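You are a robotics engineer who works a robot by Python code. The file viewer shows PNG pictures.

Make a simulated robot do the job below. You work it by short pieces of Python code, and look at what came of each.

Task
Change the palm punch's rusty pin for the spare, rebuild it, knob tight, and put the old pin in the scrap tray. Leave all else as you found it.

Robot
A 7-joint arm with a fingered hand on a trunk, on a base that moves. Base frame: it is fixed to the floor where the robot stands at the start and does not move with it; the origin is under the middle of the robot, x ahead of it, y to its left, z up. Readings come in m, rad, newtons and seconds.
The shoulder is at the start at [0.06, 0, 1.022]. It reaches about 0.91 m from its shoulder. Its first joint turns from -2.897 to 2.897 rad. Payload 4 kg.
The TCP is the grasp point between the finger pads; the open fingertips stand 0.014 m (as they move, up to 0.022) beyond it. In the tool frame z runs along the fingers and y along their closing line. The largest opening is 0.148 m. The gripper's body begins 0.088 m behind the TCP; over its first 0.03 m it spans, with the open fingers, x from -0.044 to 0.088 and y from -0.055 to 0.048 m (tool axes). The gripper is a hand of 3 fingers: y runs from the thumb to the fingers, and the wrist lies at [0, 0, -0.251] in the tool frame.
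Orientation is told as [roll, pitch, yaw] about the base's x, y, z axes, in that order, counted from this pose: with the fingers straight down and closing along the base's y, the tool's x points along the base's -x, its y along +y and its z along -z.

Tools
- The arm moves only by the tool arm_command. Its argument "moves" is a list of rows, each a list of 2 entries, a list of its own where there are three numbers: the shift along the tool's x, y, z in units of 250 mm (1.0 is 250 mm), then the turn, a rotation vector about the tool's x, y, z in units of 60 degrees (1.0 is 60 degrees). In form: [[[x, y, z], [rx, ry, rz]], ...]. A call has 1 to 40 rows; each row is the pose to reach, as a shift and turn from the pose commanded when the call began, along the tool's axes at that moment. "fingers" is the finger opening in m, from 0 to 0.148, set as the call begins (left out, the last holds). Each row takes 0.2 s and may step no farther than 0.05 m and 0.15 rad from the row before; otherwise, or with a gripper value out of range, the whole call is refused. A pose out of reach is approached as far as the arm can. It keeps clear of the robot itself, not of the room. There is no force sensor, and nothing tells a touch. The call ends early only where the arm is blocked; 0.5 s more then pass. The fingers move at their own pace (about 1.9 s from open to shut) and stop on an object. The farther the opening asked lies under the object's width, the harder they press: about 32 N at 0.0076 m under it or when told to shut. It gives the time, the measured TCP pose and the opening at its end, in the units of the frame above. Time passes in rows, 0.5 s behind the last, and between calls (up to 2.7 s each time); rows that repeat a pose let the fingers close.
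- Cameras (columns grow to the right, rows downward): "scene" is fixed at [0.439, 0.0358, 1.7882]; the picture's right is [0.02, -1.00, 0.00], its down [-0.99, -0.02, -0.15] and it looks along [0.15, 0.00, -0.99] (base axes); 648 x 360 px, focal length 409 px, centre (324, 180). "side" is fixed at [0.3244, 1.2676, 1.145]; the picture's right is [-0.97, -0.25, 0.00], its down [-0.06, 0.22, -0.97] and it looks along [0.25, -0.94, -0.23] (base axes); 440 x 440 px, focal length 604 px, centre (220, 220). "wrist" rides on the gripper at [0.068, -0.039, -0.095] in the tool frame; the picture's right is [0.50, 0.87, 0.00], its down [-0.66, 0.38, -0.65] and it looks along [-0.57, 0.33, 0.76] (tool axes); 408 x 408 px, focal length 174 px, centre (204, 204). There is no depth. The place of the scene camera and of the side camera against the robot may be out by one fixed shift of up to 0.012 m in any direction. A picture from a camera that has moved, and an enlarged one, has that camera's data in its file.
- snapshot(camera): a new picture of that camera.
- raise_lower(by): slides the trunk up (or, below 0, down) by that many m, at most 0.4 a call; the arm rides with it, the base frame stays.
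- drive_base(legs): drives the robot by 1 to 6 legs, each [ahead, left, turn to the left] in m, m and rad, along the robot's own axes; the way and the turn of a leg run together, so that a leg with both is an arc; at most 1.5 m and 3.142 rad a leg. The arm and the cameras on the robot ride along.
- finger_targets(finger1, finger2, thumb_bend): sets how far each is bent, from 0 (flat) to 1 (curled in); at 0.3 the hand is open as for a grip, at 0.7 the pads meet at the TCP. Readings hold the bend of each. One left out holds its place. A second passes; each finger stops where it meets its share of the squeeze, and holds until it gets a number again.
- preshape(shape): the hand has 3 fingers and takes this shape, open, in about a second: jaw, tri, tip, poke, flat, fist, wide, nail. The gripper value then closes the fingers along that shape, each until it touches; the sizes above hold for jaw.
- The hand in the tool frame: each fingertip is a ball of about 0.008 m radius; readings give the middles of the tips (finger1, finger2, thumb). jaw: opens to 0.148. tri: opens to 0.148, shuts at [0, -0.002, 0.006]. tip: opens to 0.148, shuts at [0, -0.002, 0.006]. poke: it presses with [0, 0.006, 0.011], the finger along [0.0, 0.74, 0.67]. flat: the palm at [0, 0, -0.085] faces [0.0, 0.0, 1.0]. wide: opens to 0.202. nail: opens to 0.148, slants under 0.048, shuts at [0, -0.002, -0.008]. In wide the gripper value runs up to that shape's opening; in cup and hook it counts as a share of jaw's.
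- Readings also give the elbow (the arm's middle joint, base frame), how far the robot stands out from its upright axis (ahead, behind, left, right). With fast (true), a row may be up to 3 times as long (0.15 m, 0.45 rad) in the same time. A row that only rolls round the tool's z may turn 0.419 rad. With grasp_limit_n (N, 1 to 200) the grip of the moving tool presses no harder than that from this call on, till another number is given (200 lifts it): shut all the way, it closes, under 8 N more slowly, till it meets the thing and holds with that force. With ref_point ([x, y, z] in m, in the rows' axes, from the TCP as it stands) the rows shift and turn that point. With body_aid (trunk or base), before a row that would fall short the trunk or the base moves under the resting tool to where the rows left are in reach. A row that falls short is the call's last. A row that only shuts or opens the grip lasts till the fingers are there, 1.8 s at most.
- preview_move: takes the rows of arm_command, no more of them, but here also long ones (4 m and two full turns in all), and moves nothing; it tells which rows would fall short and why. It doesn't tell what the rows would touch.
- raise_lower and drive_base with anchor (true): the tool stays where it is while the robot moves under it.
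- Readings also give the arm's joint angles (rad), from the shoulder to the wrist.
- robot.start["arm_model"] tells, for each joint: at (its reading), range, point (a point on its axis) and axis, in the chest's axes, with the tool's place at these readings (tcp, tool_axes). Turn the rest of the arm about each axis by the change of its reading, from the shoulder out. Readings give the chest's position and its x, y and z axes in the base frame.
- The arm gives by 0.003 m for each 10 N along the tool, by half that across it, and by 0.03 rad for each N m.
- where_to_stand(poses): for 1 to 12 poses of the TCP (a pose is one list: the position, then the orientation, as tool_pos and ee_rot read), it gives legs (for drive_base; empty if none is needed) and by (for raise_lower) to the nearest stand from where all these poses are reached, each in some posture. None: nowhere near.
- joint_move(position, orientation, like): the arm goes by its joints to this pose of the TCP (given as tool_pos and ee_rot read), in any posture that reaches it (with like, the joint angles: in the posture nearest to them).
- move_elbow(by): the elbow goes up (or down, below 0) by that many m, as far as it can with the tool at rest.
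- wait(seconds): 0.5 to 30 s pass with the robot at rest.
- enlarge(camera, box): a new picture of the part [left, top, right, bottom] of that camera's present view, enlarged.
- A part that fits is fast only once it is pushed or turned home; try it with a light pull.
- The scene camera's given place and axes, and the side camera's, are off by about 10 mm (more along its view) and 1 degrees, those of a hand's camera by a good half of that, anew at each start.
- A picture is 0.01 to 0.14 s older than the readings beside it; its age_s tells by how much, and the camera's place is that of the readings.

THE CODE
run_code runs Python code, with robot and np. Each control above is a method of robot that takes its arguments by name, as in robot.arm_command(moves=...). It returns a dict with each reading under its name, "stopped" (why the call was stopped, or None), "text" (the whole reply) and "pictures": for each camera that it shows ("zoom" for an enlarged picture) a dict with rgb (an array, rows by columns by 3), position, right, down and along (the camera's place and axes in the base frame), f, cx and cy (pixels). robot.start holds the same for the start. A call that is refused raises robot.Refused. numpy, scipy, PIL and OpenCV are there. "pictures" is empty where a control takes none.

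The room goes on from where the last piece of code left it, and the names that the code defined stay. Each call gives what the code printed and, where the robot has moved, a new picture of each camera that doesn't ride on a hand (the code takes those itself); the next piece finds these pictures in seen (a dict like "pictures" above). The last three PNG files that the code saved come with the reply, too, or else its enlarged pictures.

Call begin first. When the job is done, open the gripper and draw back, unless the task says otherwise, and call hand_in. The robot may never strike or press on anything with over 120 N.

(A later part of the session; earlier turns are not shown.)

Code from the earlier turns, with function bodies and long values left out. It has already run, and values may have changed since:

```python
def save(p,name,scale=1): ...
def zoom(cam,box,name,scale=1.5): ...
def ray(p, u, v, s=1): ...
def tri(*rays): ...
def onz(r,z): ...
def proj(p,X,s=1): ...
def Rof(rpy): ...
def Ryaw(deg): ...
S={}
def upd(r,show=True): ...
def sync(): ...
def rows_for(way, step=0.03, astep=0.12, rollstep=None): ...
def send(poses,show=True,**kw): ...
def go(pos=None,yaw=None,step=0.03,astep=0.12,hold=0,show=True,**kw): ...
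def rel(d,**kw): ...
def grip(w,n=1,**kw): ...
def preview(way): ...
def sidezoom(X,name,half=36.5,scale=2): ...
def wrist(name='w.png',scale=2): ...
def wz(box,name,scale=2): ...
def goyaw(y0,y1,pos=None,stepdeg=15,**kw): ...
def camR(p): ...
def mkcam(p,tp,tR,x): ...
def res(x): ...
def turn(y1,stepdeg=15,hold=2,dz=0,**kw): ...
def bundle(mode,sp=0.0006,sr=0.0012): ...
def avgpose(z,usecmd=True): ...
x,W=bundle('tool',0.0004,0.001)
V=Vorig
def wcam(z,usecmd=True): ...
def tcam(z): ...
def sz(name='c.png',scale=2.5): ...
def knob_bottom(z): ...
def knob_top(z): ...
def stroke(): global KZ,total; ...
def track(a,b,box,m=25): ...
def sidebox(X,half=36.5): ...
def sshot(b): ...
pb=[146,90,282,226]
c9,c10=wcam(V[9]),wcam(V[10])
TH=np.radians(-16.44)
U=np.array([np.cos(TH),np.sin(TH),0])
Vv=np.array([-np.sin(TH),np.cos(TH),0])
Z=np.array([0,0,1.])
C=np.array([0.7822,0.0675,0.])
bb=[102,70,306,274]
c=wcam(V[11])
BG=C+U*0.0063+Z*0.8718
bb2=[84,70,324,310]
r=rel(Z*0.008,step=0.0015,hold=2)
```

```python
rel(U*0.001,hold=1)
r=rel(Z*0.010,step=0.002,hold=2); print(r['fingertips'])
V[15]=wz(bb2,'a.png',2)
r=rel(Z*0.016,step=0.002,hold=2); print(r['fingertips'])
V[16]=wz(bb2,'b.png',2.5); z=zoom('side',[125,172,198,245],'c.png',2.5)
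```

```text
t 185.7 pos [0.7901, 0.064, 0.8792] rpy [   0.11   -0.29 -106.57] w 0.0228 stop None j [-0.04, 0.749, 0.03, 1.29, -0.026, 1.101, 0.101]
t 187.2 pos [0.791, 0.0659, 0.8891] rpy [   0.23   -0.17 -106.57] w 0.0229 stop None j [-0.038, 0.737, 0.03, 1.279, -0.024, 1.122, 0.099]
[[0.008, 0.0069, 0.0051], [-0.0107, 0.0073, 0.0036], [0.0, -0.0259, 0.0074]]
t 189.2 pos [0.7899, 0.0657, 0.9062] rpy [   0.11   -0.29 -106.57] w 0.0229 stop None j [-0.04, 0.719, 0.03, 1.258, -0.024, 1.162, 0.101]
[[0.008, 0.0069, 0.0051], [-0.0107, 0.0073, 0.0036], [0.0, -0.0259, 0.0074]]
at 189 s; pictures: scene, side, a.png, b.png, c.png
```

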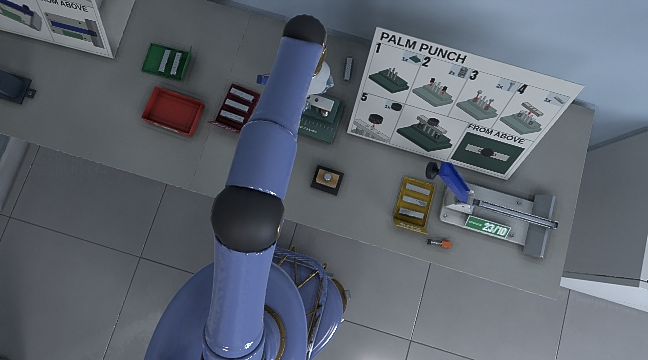

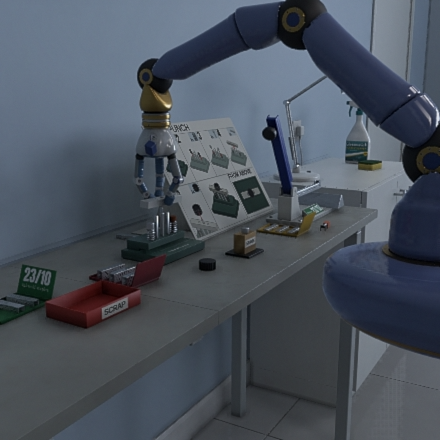

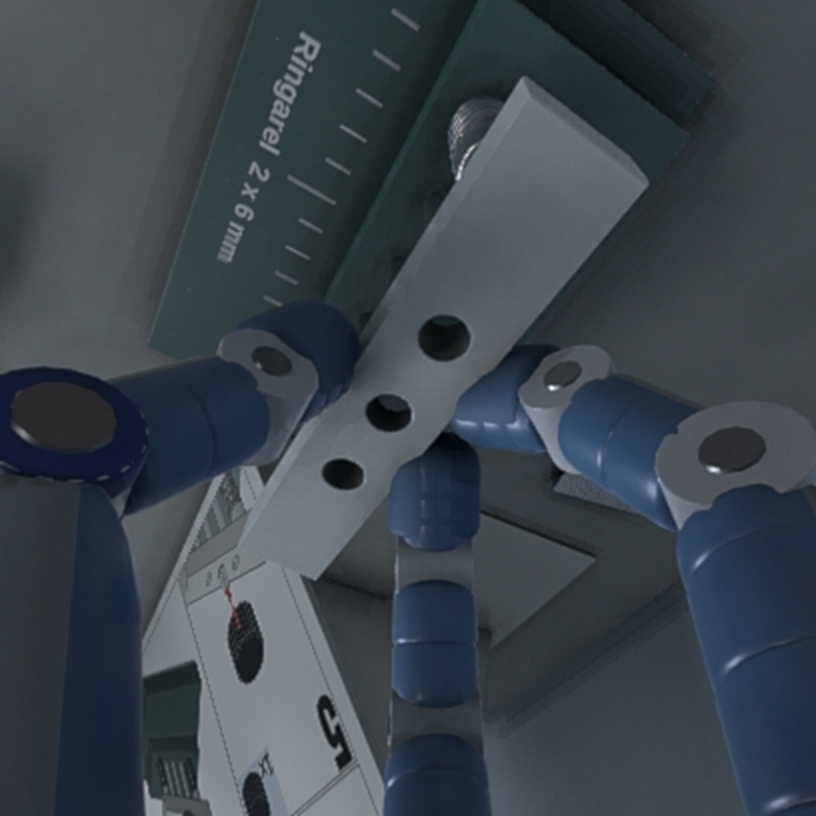

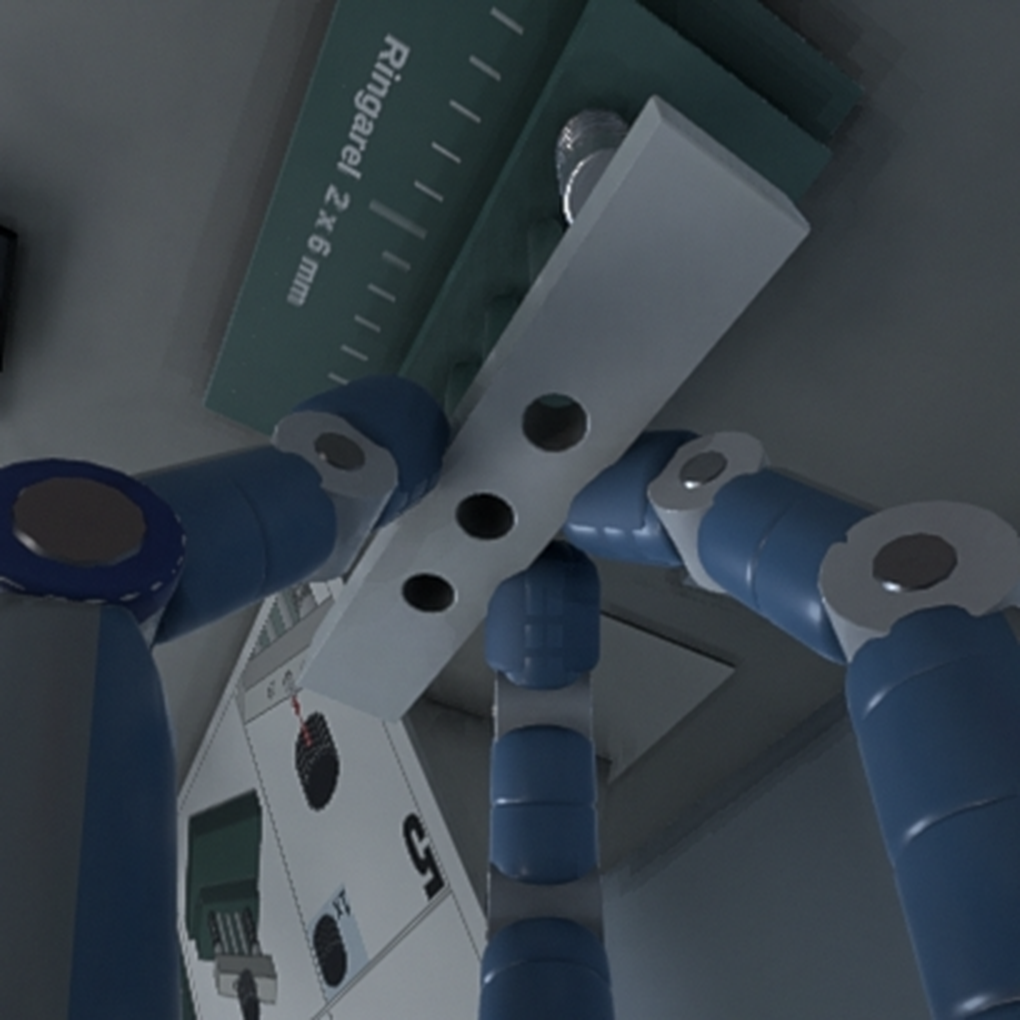

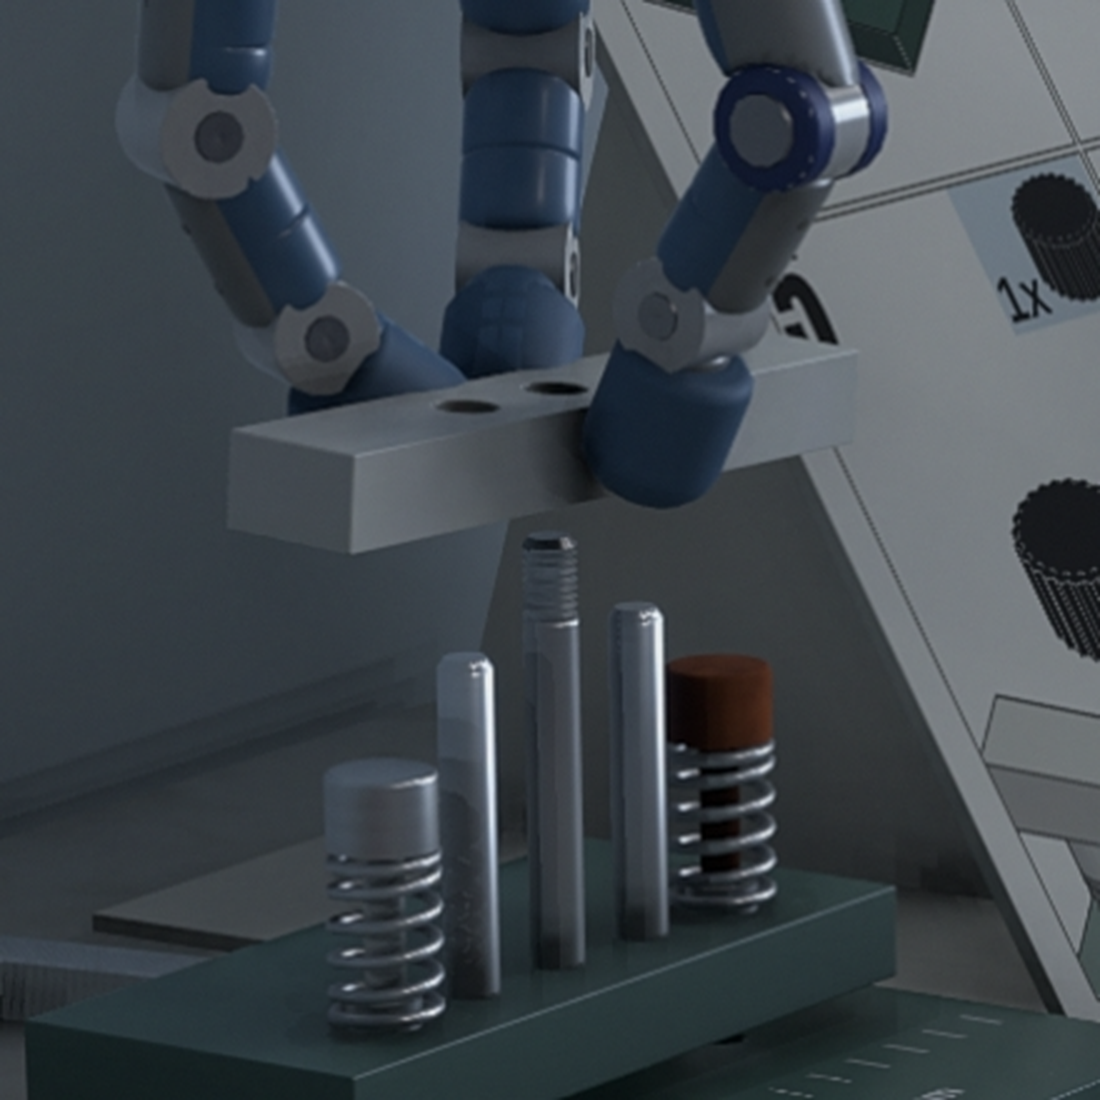

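```python
rel(Z*0.025,step=0.008)
BS=np.array([0.645,0.250,0])
go(BS+Z*0.93,step=0.015)
r=go(BS+Z*0.803,step=0.012,hold=1); print(r['fingertips'])
sb=sidebox((0.62,0.265,0.80),42); q0=sshot(sb); save(q0,'a.png',2.5)
for zc in (0.799,0.797,0.796,0.795,0.794):
    go(BS+Z*zc,step=0.002,hold=1,show=False); q=sshot(sb); print(zc,S['p'],track(q0,q,(90,235,160,285),30))
save(q,'b.png',2.5); V[17]=wz(bb2,'c.png',2)
```

```text
t 190.5 pos [0.7907, 0.066, 0.9317] rpy [   0.11   -0.17 -106.57] w 0.0229 stop None j [-0.04, 0.698, 0.03, 1.215, -0.024, 1.227, 0.099]
t 194.2 pos [0.6439, 0.2514, 0.9285] rpy [   0.23   -0.29 -106.68] w 0.0246 stop None j [-0.344, 0.271, 0.11, 1.915, -0.042, 0.956, 0.501]
t 196.7 pos [0.6449, 0.25, 0.8024] rpy [   0.11   -0.29 -106.68] w 0.0246 stop None j [-0.363, 0.511, 0.086, 2.023, -0.079, 0.611, 0.531]
[[0.0078, 0.0072, 0.004], [-0.0111, 0.0071, 0.0029], [0.0001, -0.0245, 0.0067]]
0.799 [0.6455 0.2501 0.7995] [-0.4701  9.544   0.9893]
0.797 [0.6454 0.2492 0.7956] [ 0.8934 17.7238  0.9845]
0.796 [0.6462 0.2496 0.7949] [ 0.3744 20.214   0.9751]
0.795 [0.6447 0.2501 0.7958] [ 0.694  24.6225  0.9551]
0.794 [0.6447 0.2501 0.7956] [ 1.1307 25.1473  0.957 ]
at 200 s; pictures: scene, side, a.png, b.png, c.png
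```

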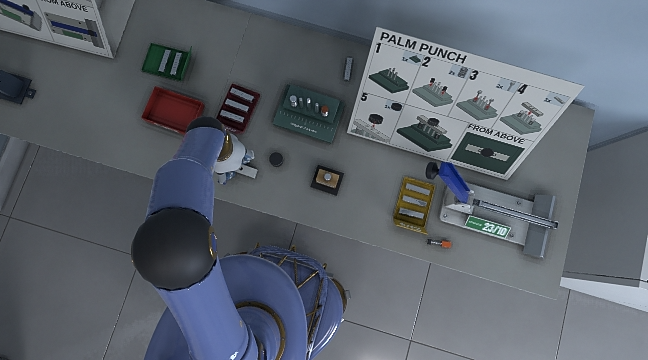

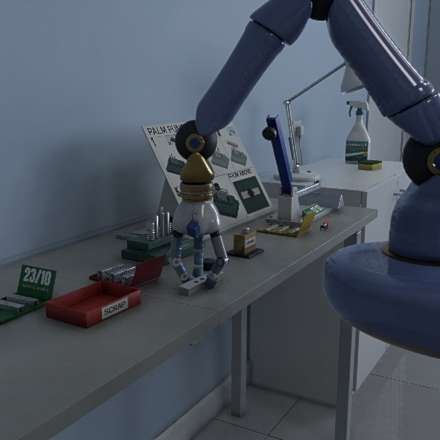

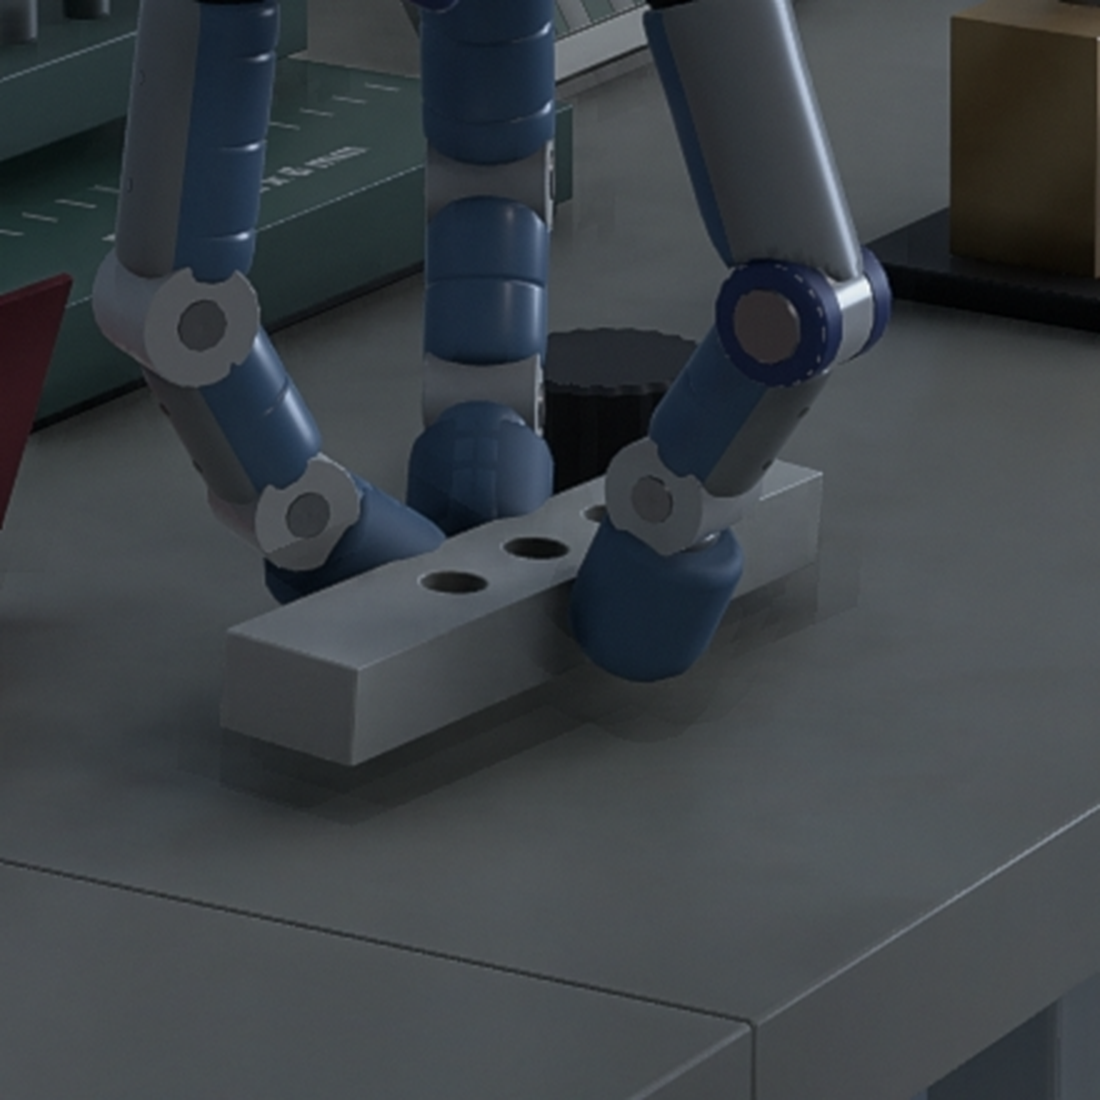

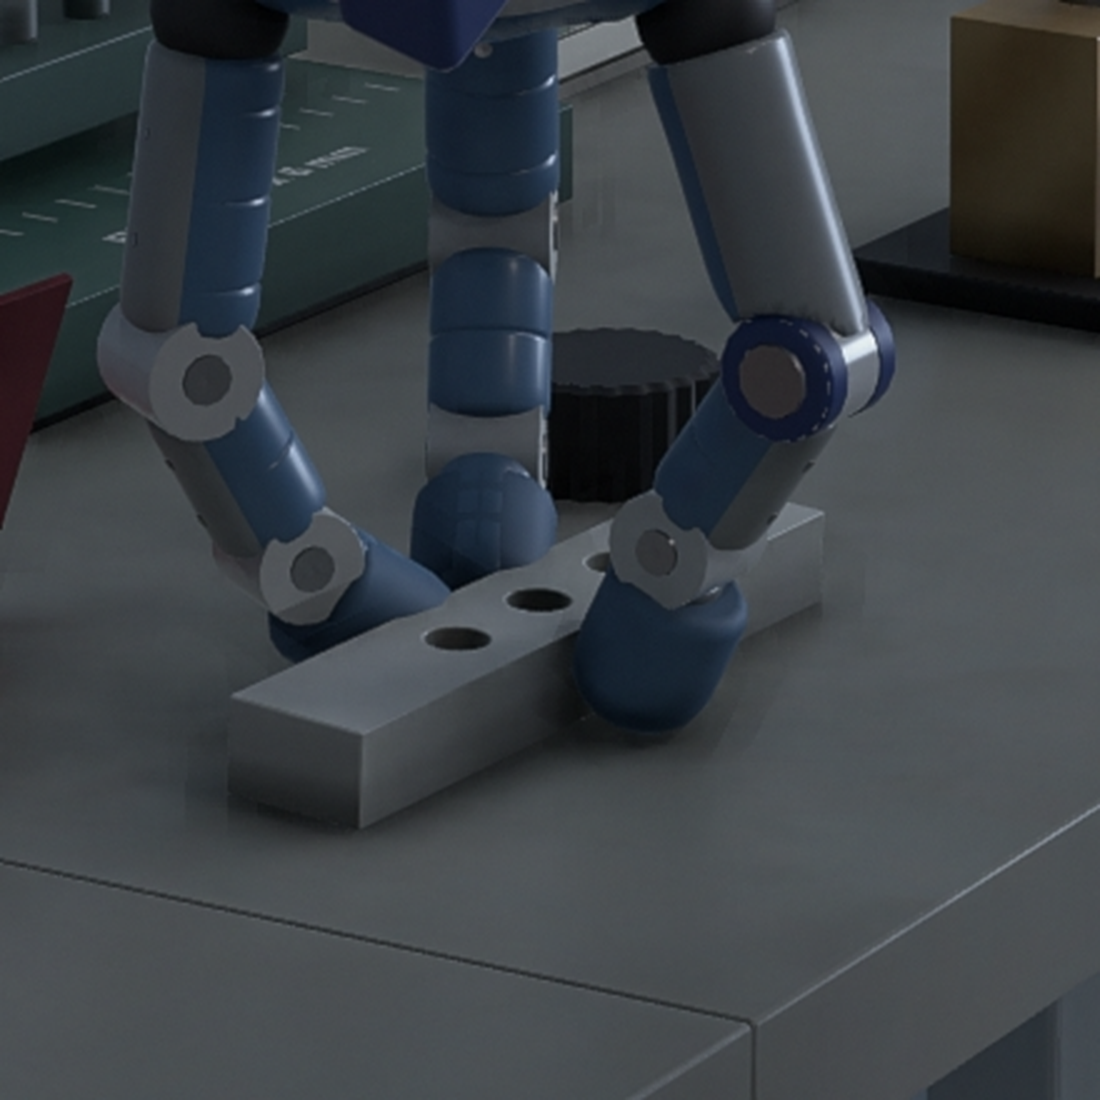

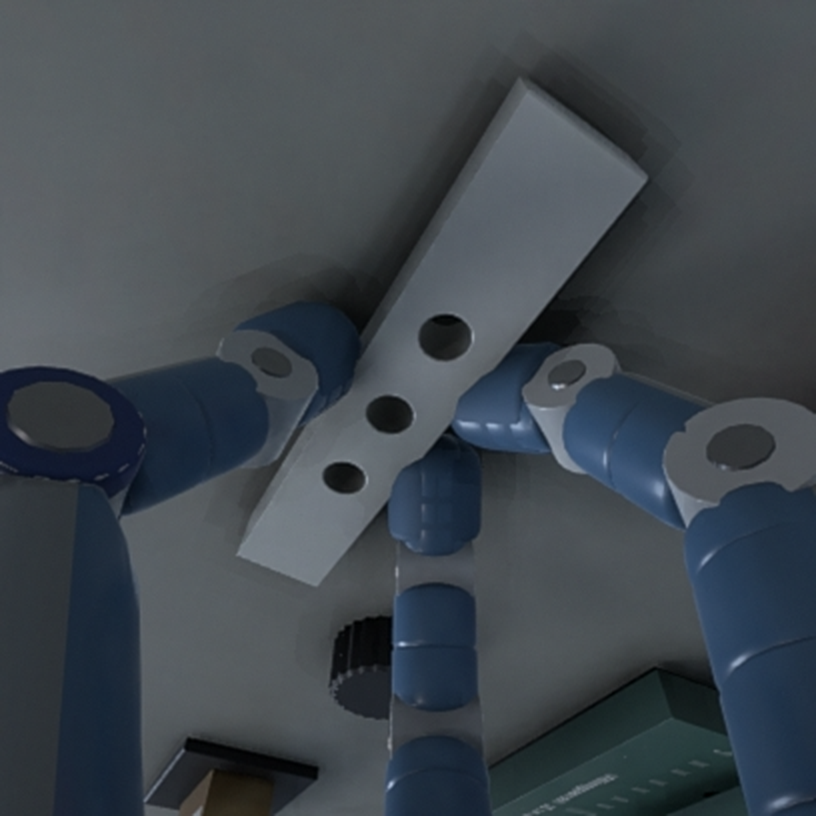

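```python
go(BS+Z*0.7955); grip(0.062,4)
V[18]=wz(bb2,'c.png',2)
go(BS+Z*0.93,step=0.02)
RP=C-Vv*0.0405
turn(-77,15)
go(RP+Z*0.93,step=0.025,fingers=0.05); go(RP+Z*0.905,step=0.01,hold=2)
V[19]=wz(pb,'a.png',2.5)
turn(-16.44,15)
V[20]=wz(pb,'b.png',2.5)
```

```text
t 199.9 pos [0.6448, 0.2501, 0.7957] rpy [   0.     -0.29 -106.57] w 0.0253 stop None j [-0.365, 0.529, 0.084, 2.025, -0.08, 0.593, 0.532]
t 202.1 pos [0.6435, 0.2495, 0.7944] rpy [   0.11   -0.29 -106.57] w 0.0632 stop None j [-0.367, 0.527, 0.084, 2.03, -0.082, 0.588, 0.534]
t 203.9 pos [0.6462, 0.2505, 0.9305] rpy [   0.23   -0.17 -106.57] w 0.0632 stop None j [-0.344, 0.271, 0.106, 1.909, -0.038, 0.962, 0.496]
t 204.8 pos [0.6458, 0.2516, 0.9296] rpy [  0.29  -0.34 -76.89] w 0.0632 stop None j [-0.278, 0.272, 0.185, 1.913, -0.065, 0.958, 0.005]
t 207.5 pos [0.7717, 0.03, 0.9295] rpy [  0.06  -0.06 -77.23] w 0.0482 stop None j [0.065, 0.668, 0.08, 1.274, -0.054, 1.201, -0.466]
t 208.5 pos [0.7701, 0.0291, 0.9057] rpy [  0.17  -0.17 -77.23] w 0.0482 stop None j [0.065, 0.689, 0.079, 1.318, -0.056, 1.134, -0.463]
t 210.0 pos [0.77, 0.0288, 0.9057] rpy [  0.11  -0.11 -16.21] w 0.0482 stop None j [0.208, 0.709, 0.311, 1.316, -0.218, 1.148, -1.426]
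at 210 s; pictures: scene, side, c.png, a.png, b.png
```

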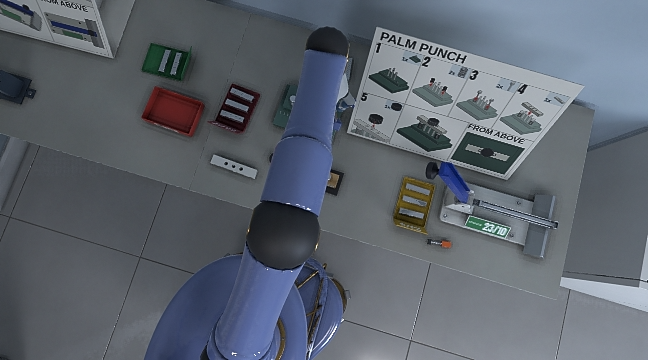

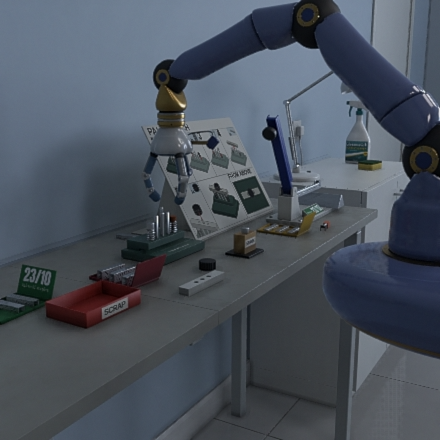

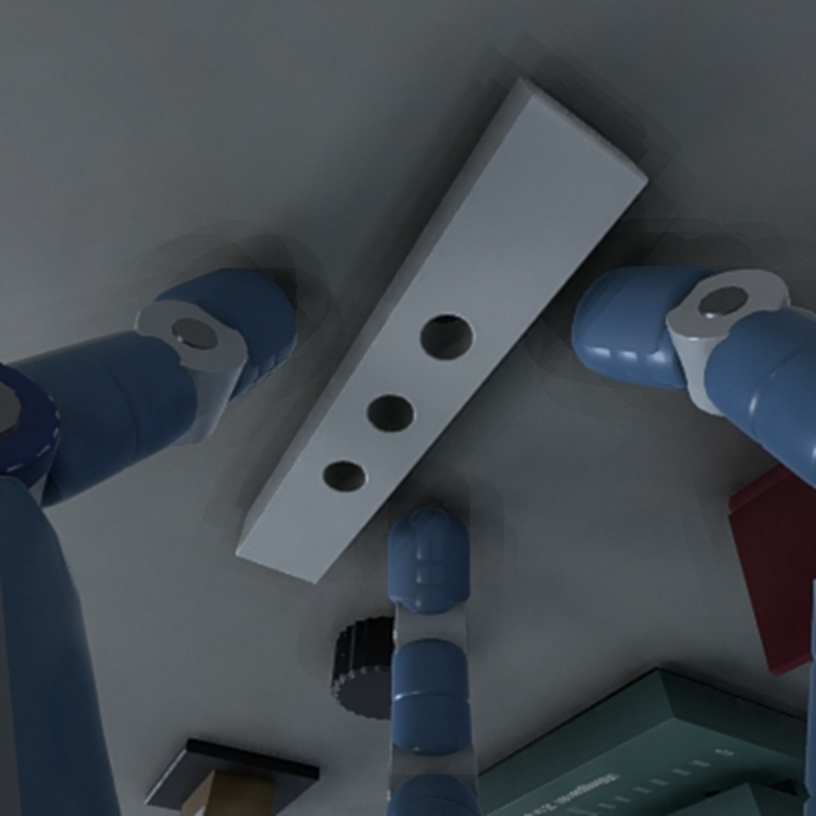

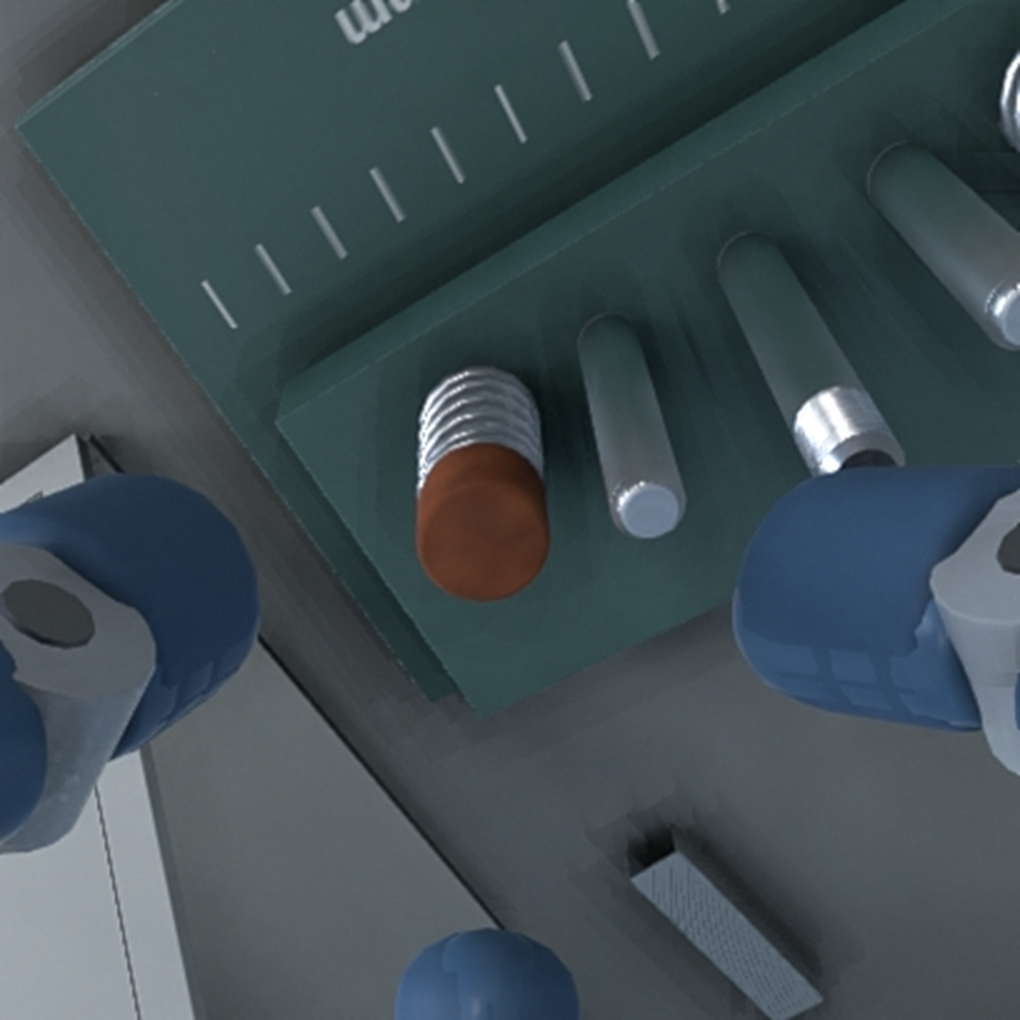

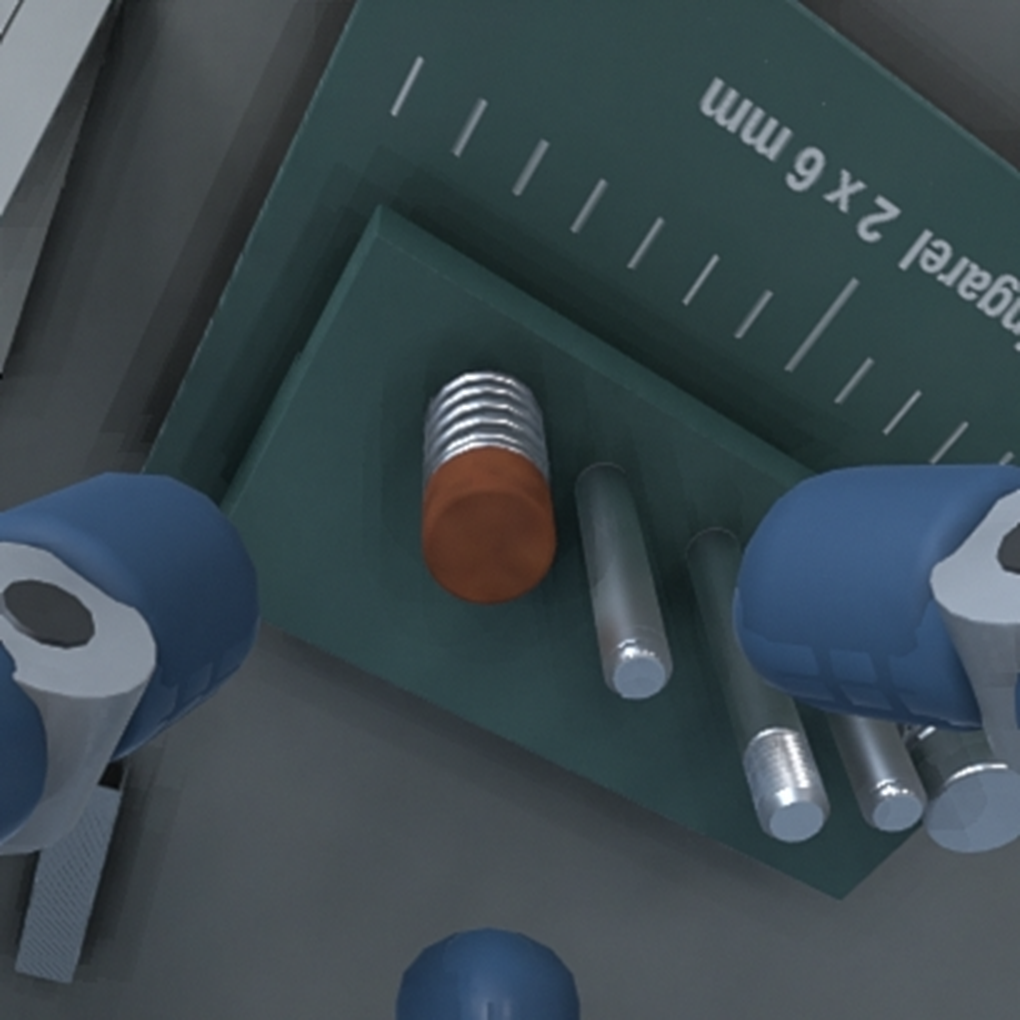

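```python
c19,c20=wcam(V[19]),wcam(V[20])
print('pin',tri(ray(c19,483,542,2.5),ray(c20,489,545,2.5)),onz(ray(c19,483,542,2.5),0.857),onz(ray(c20,489,545,2.5),0.857),RP)
print('postR',tri(ray(c19,647,512,2.5),ray(c20,640,676,2.5)))
c11=wcam(V[11]); print('stud',tri(ray(c11,514,568,2.5),ray(c20,796,820,2.5)))
print('postL',tri(ray(c11,583,411,2.5),ray(c20,897,811,2.5)),'postR',tri(ray(c11,455,607,2.5),ray(c20,640,676,2.5)))
print('tickR',tri(ray(c19,220,304,2.5),ray(c20,407,87,2.5)),W['tickR'])
```

```text
pin (array([0.7701, 0.0296, 0.8575]), [0.0001, 0.0001]) [0.7702 0.0294 0.857 ] [0.7705 0.0297 0.857 ] [0.7707 0.0287 0.    ]
postR (array([0.7753, 0.049 , 0.871 ]), [0.0001, 0.0001])
stud (array([0.782 , 0.0684, 0.8845]), [0.0004, 0.0004])
postL (array([0.7876, 0.0877, 0.8705]), [0.0003, 0.0003]) postR (array([0.7762, 0.049 , 0.8706]), [0.0005, 0.0005])
tickR (array([0.7362, 0.0104, 0.8015]), [0.0001, 0.0001]) [0.7367 0.0096 0.8015]
at 210 s; pictures: none, as the robot has not moved
```

```python
RP=np.array([0.7704,0.0291,0])
grip(0.032,3)
go(RP+Z*0.88,step=0.008)
r=go(RP+Z*0.8590,step=0.004,hold=2); print(r['fingertips'])
hb=[170,140,260,230]
V[21]=wz(hb,'a.png',2.5)
def sz2(name='b.png',scale=2.5): return zoom('side',[135,180,208,253],name,scale)
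z=sz2()
```

```text
t 211.3 pos [0.7702, 0.0289, 0.9055] rpy [  0.11   0.   -16.44] w 0.0312 stop None j [0.206, 0.709, 0.309, 1.316, -0.216, 1.148, -1.422]
t 212.5 pos [0.7697, 0.0297, 0.8812] rpy [  0.11   0.   -16.44] w 0.0317 stop None j [0.204, 0.735, 0.302, 1.349, -0.225, 1.089, -1.414]
t 214.2 pos [0.7698, 0.0279, 0.8591] rpy [  0.11   0.   -16.44] w 0.0317 stop None j [0.201, 0.761, 0.297, 1.37, -0.234, 1.044, -1.408]
[[0.0211, 0.0115, 0.0057], [-0.02, 0.011, 0.0064], [0.0003, -0.0236, 0.0069]]
at 214 s; pictures: scene, side, a.png, b.png
```

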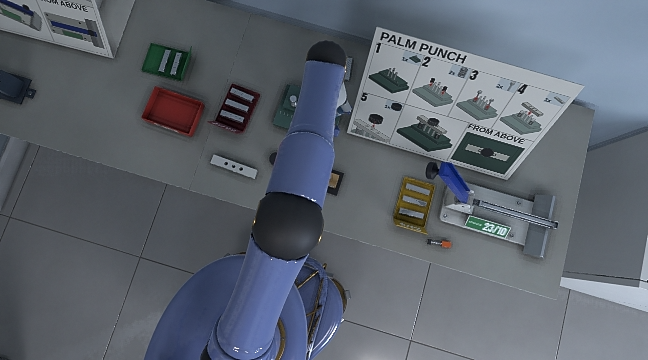

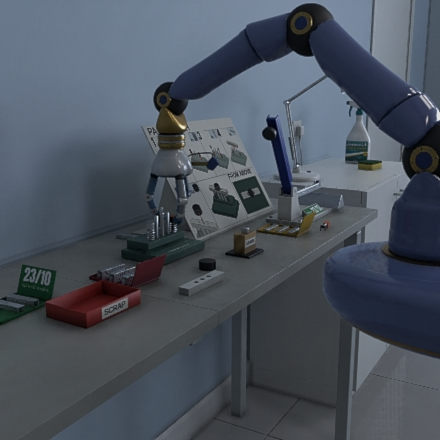

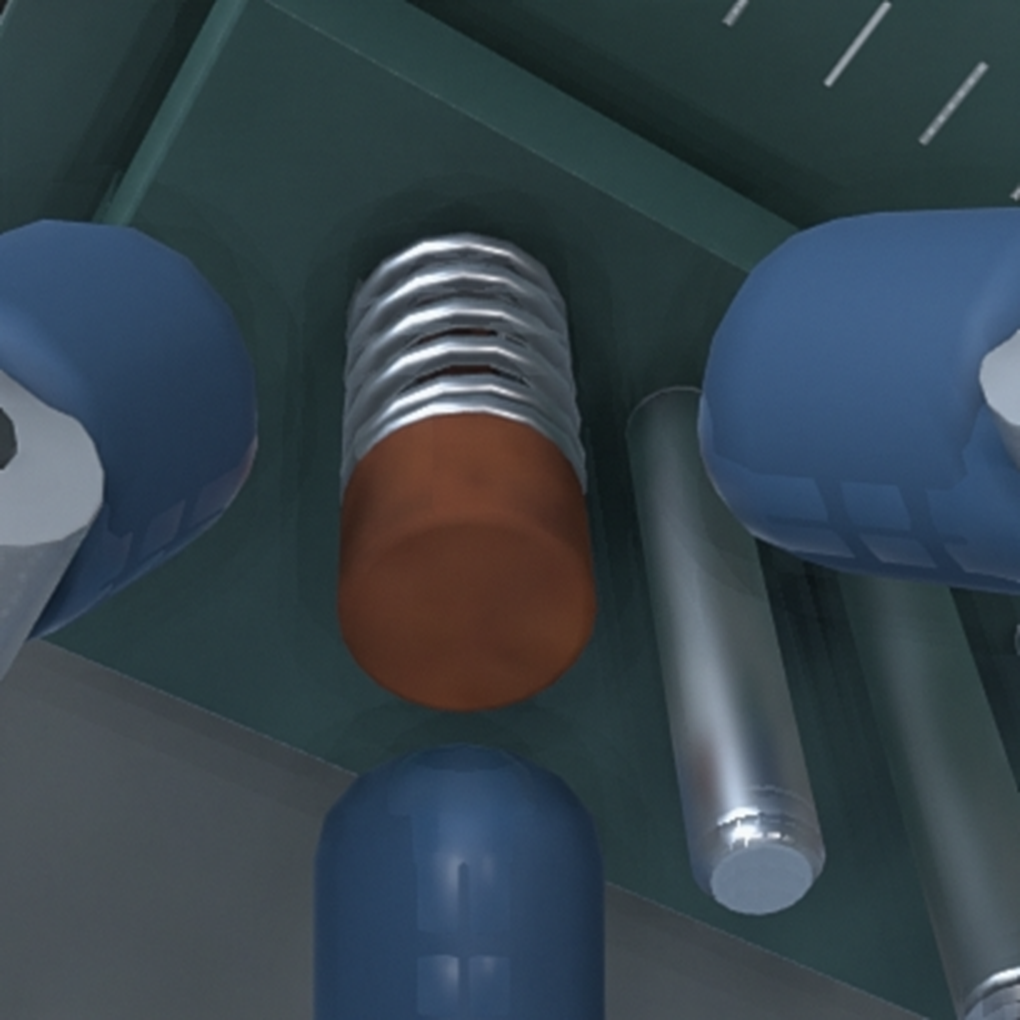

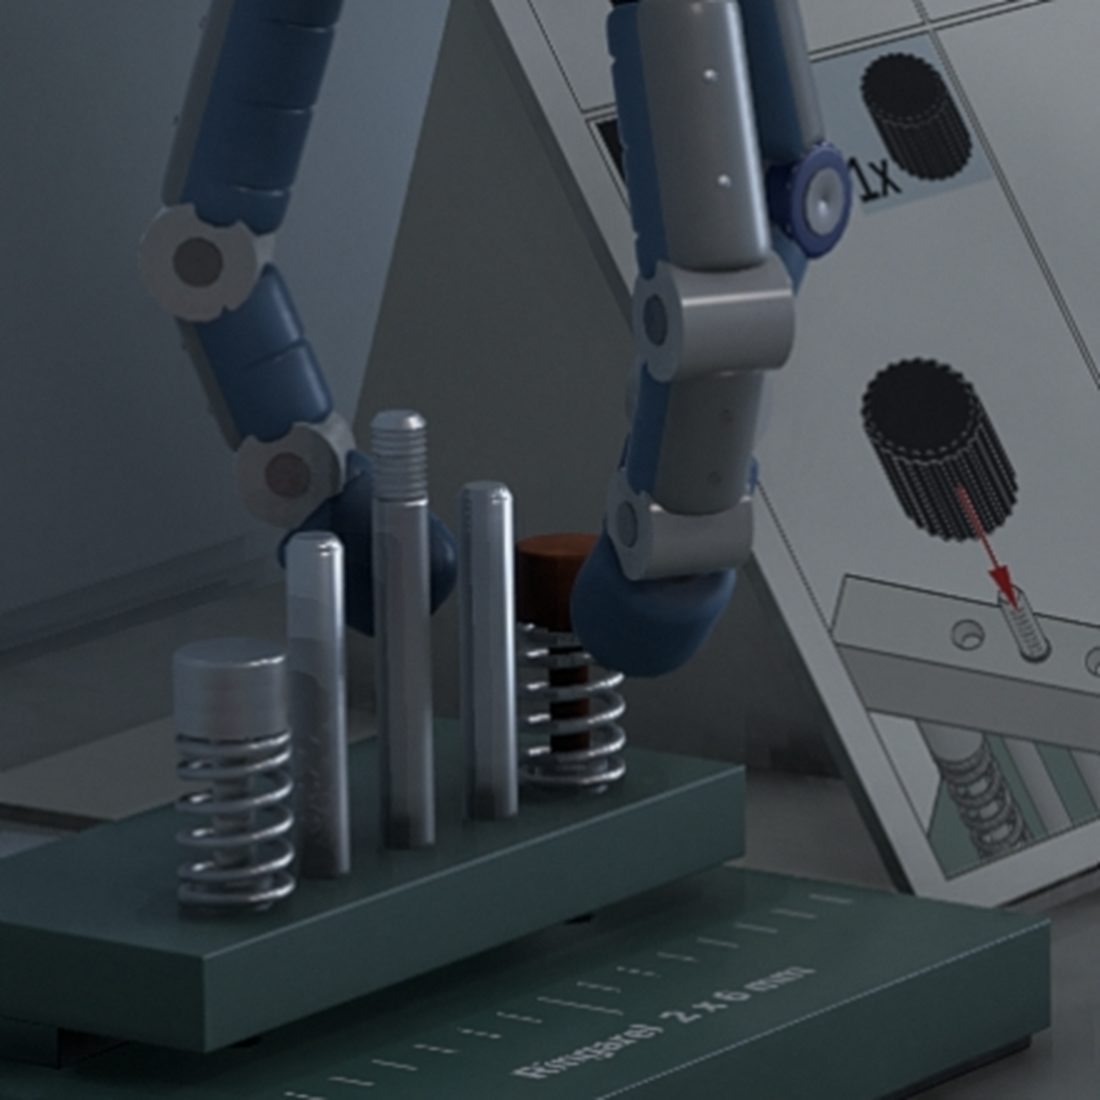

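```python
go(RP+Z*0.8600,hold=1)
r=grip(0.0,5,grasp_limit_n=8); print(r['fingertips'])
V[22]=wz(hb,'a.png',2)
r=rel(Z*0.006,step=0.0015,hold=2); print(r['fingertips'])
V[23]=wz(hb,'b.png',2); z=sz2('c.png')
```

```text
t 214.7 pos [0.7707, 0.0305, 0.8596] rpy [  0.11   0.   -16.44] w 0.0317 stop None j [0.201, 0.761, 0.297, 1.368, -0.234, 1.045, -1.408]
t 216.5 pos [0.7708, 0.0303, 0.8598] rpy [  0.11   0.   -16.44] w 0.0123 stop None j [0.201, 0.759, 0.297, 1.368, -0.234, 1.045, -1.408]
[[0.0119, 0.0069, 0.0054], [-0.0124, 0.0075, 0.0068], [-0.0001, -0.0132, 0.0067]]
t 217.8 pos [0.772, 0.0287, 0.8664] rpy [  0.11   0.   -16.44] w 0.0123 stop None j [0.202, 0.756, 0.298, 1.358, -0.232, 1.059, -1.41]
[[0.0119, 0.0069, 0.0054], [-0.0124, 0.0075, 0.0068], [-0.0001, -0.0132, 0.0067]]
at 218 s; pictures: scene, side, a.png, b.png, c.png
```

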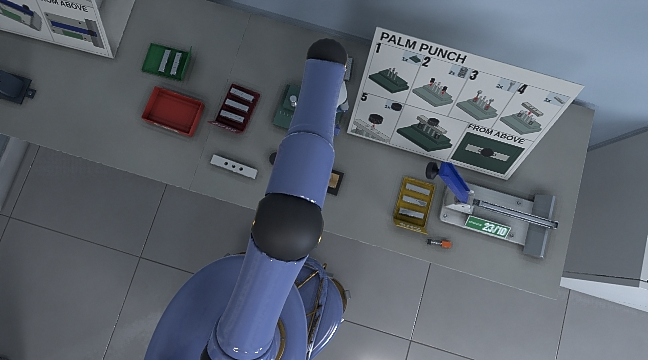

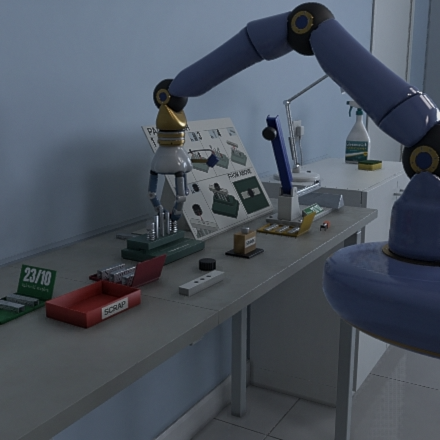

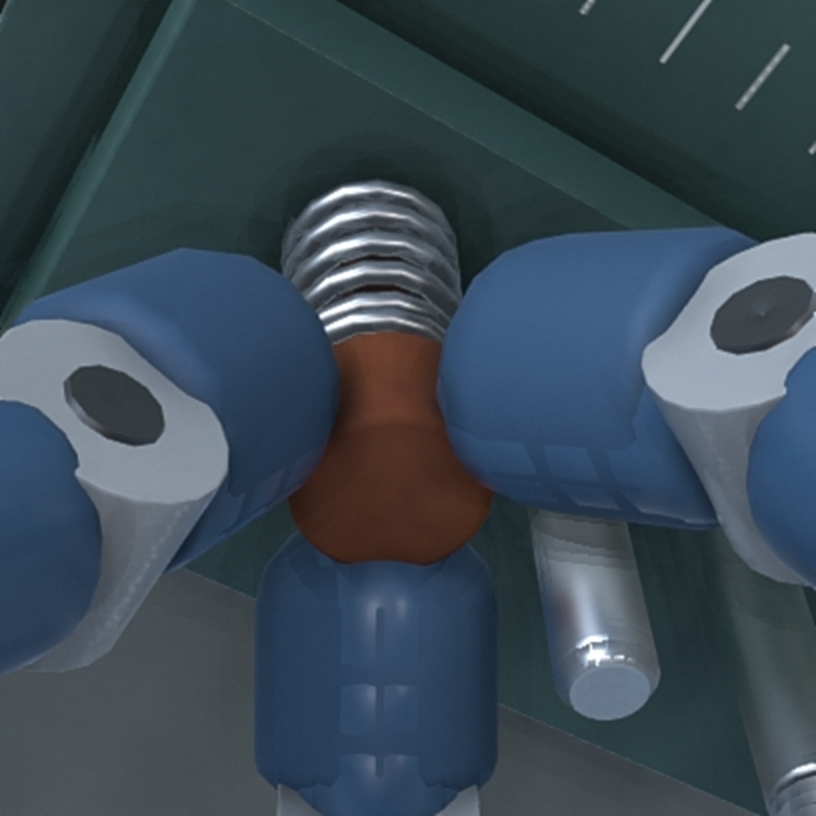

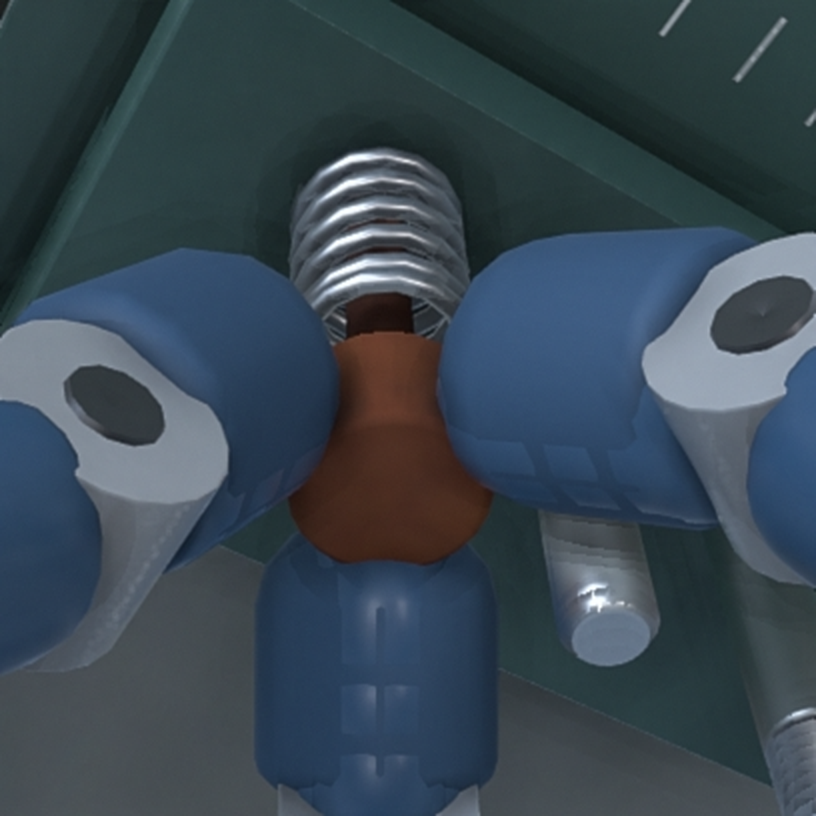

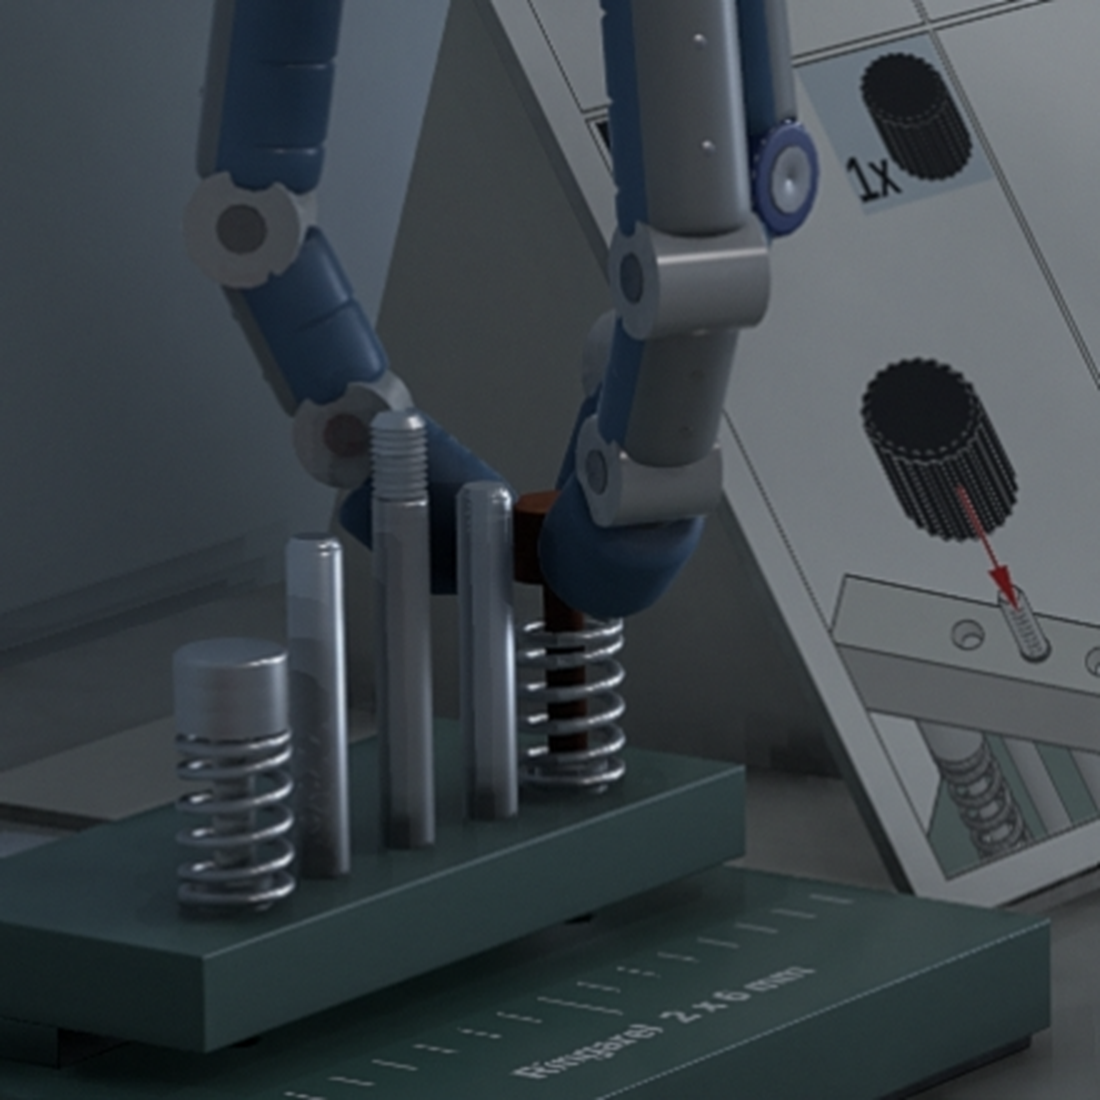

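```python
r=rel(Z*0.016,step=0.002,hold=2); print(r['fingertips'])
z=sz2('a.png',2); ZR1=z
r=rel(Z*0.026,step=0.002,hold=2); print(r['fingertips'])
hb2=[170,100,260,190]
V[24]=wz(hb2,'b.png',2.5); ZR2=sz2('c.png')
```

```text
t 219.9 pos [0.7708, 0.0288, 0.8828] rpy [  0.11   0.   -16.44] w 0.0123 stop None j [0.204, 0.731, 0.304, 1.347, -0.225, 1.094, -1.415]
[[0.012, 0.0069, 0.0064], [-0.011, 0.0071, 0.0052], [-0.0001, -0.0132, 0.0067]]
t 223.0 pos [0.7693, 0.0281, 0.9086] rpy [  0.11   0.   -16.44] w 0.012 stop None j [0.206, 0.702, 0.311, 1.316, -0.216, 1.154, -1.422]
[[0.0131, 0.0066, 0.0056], [-0.0121, 0.0069, 0.0059], [-0.0001, -0.0132, 0.0067]]
at 223 s; pictures: scene, side, a.png, b.png, c.png
```

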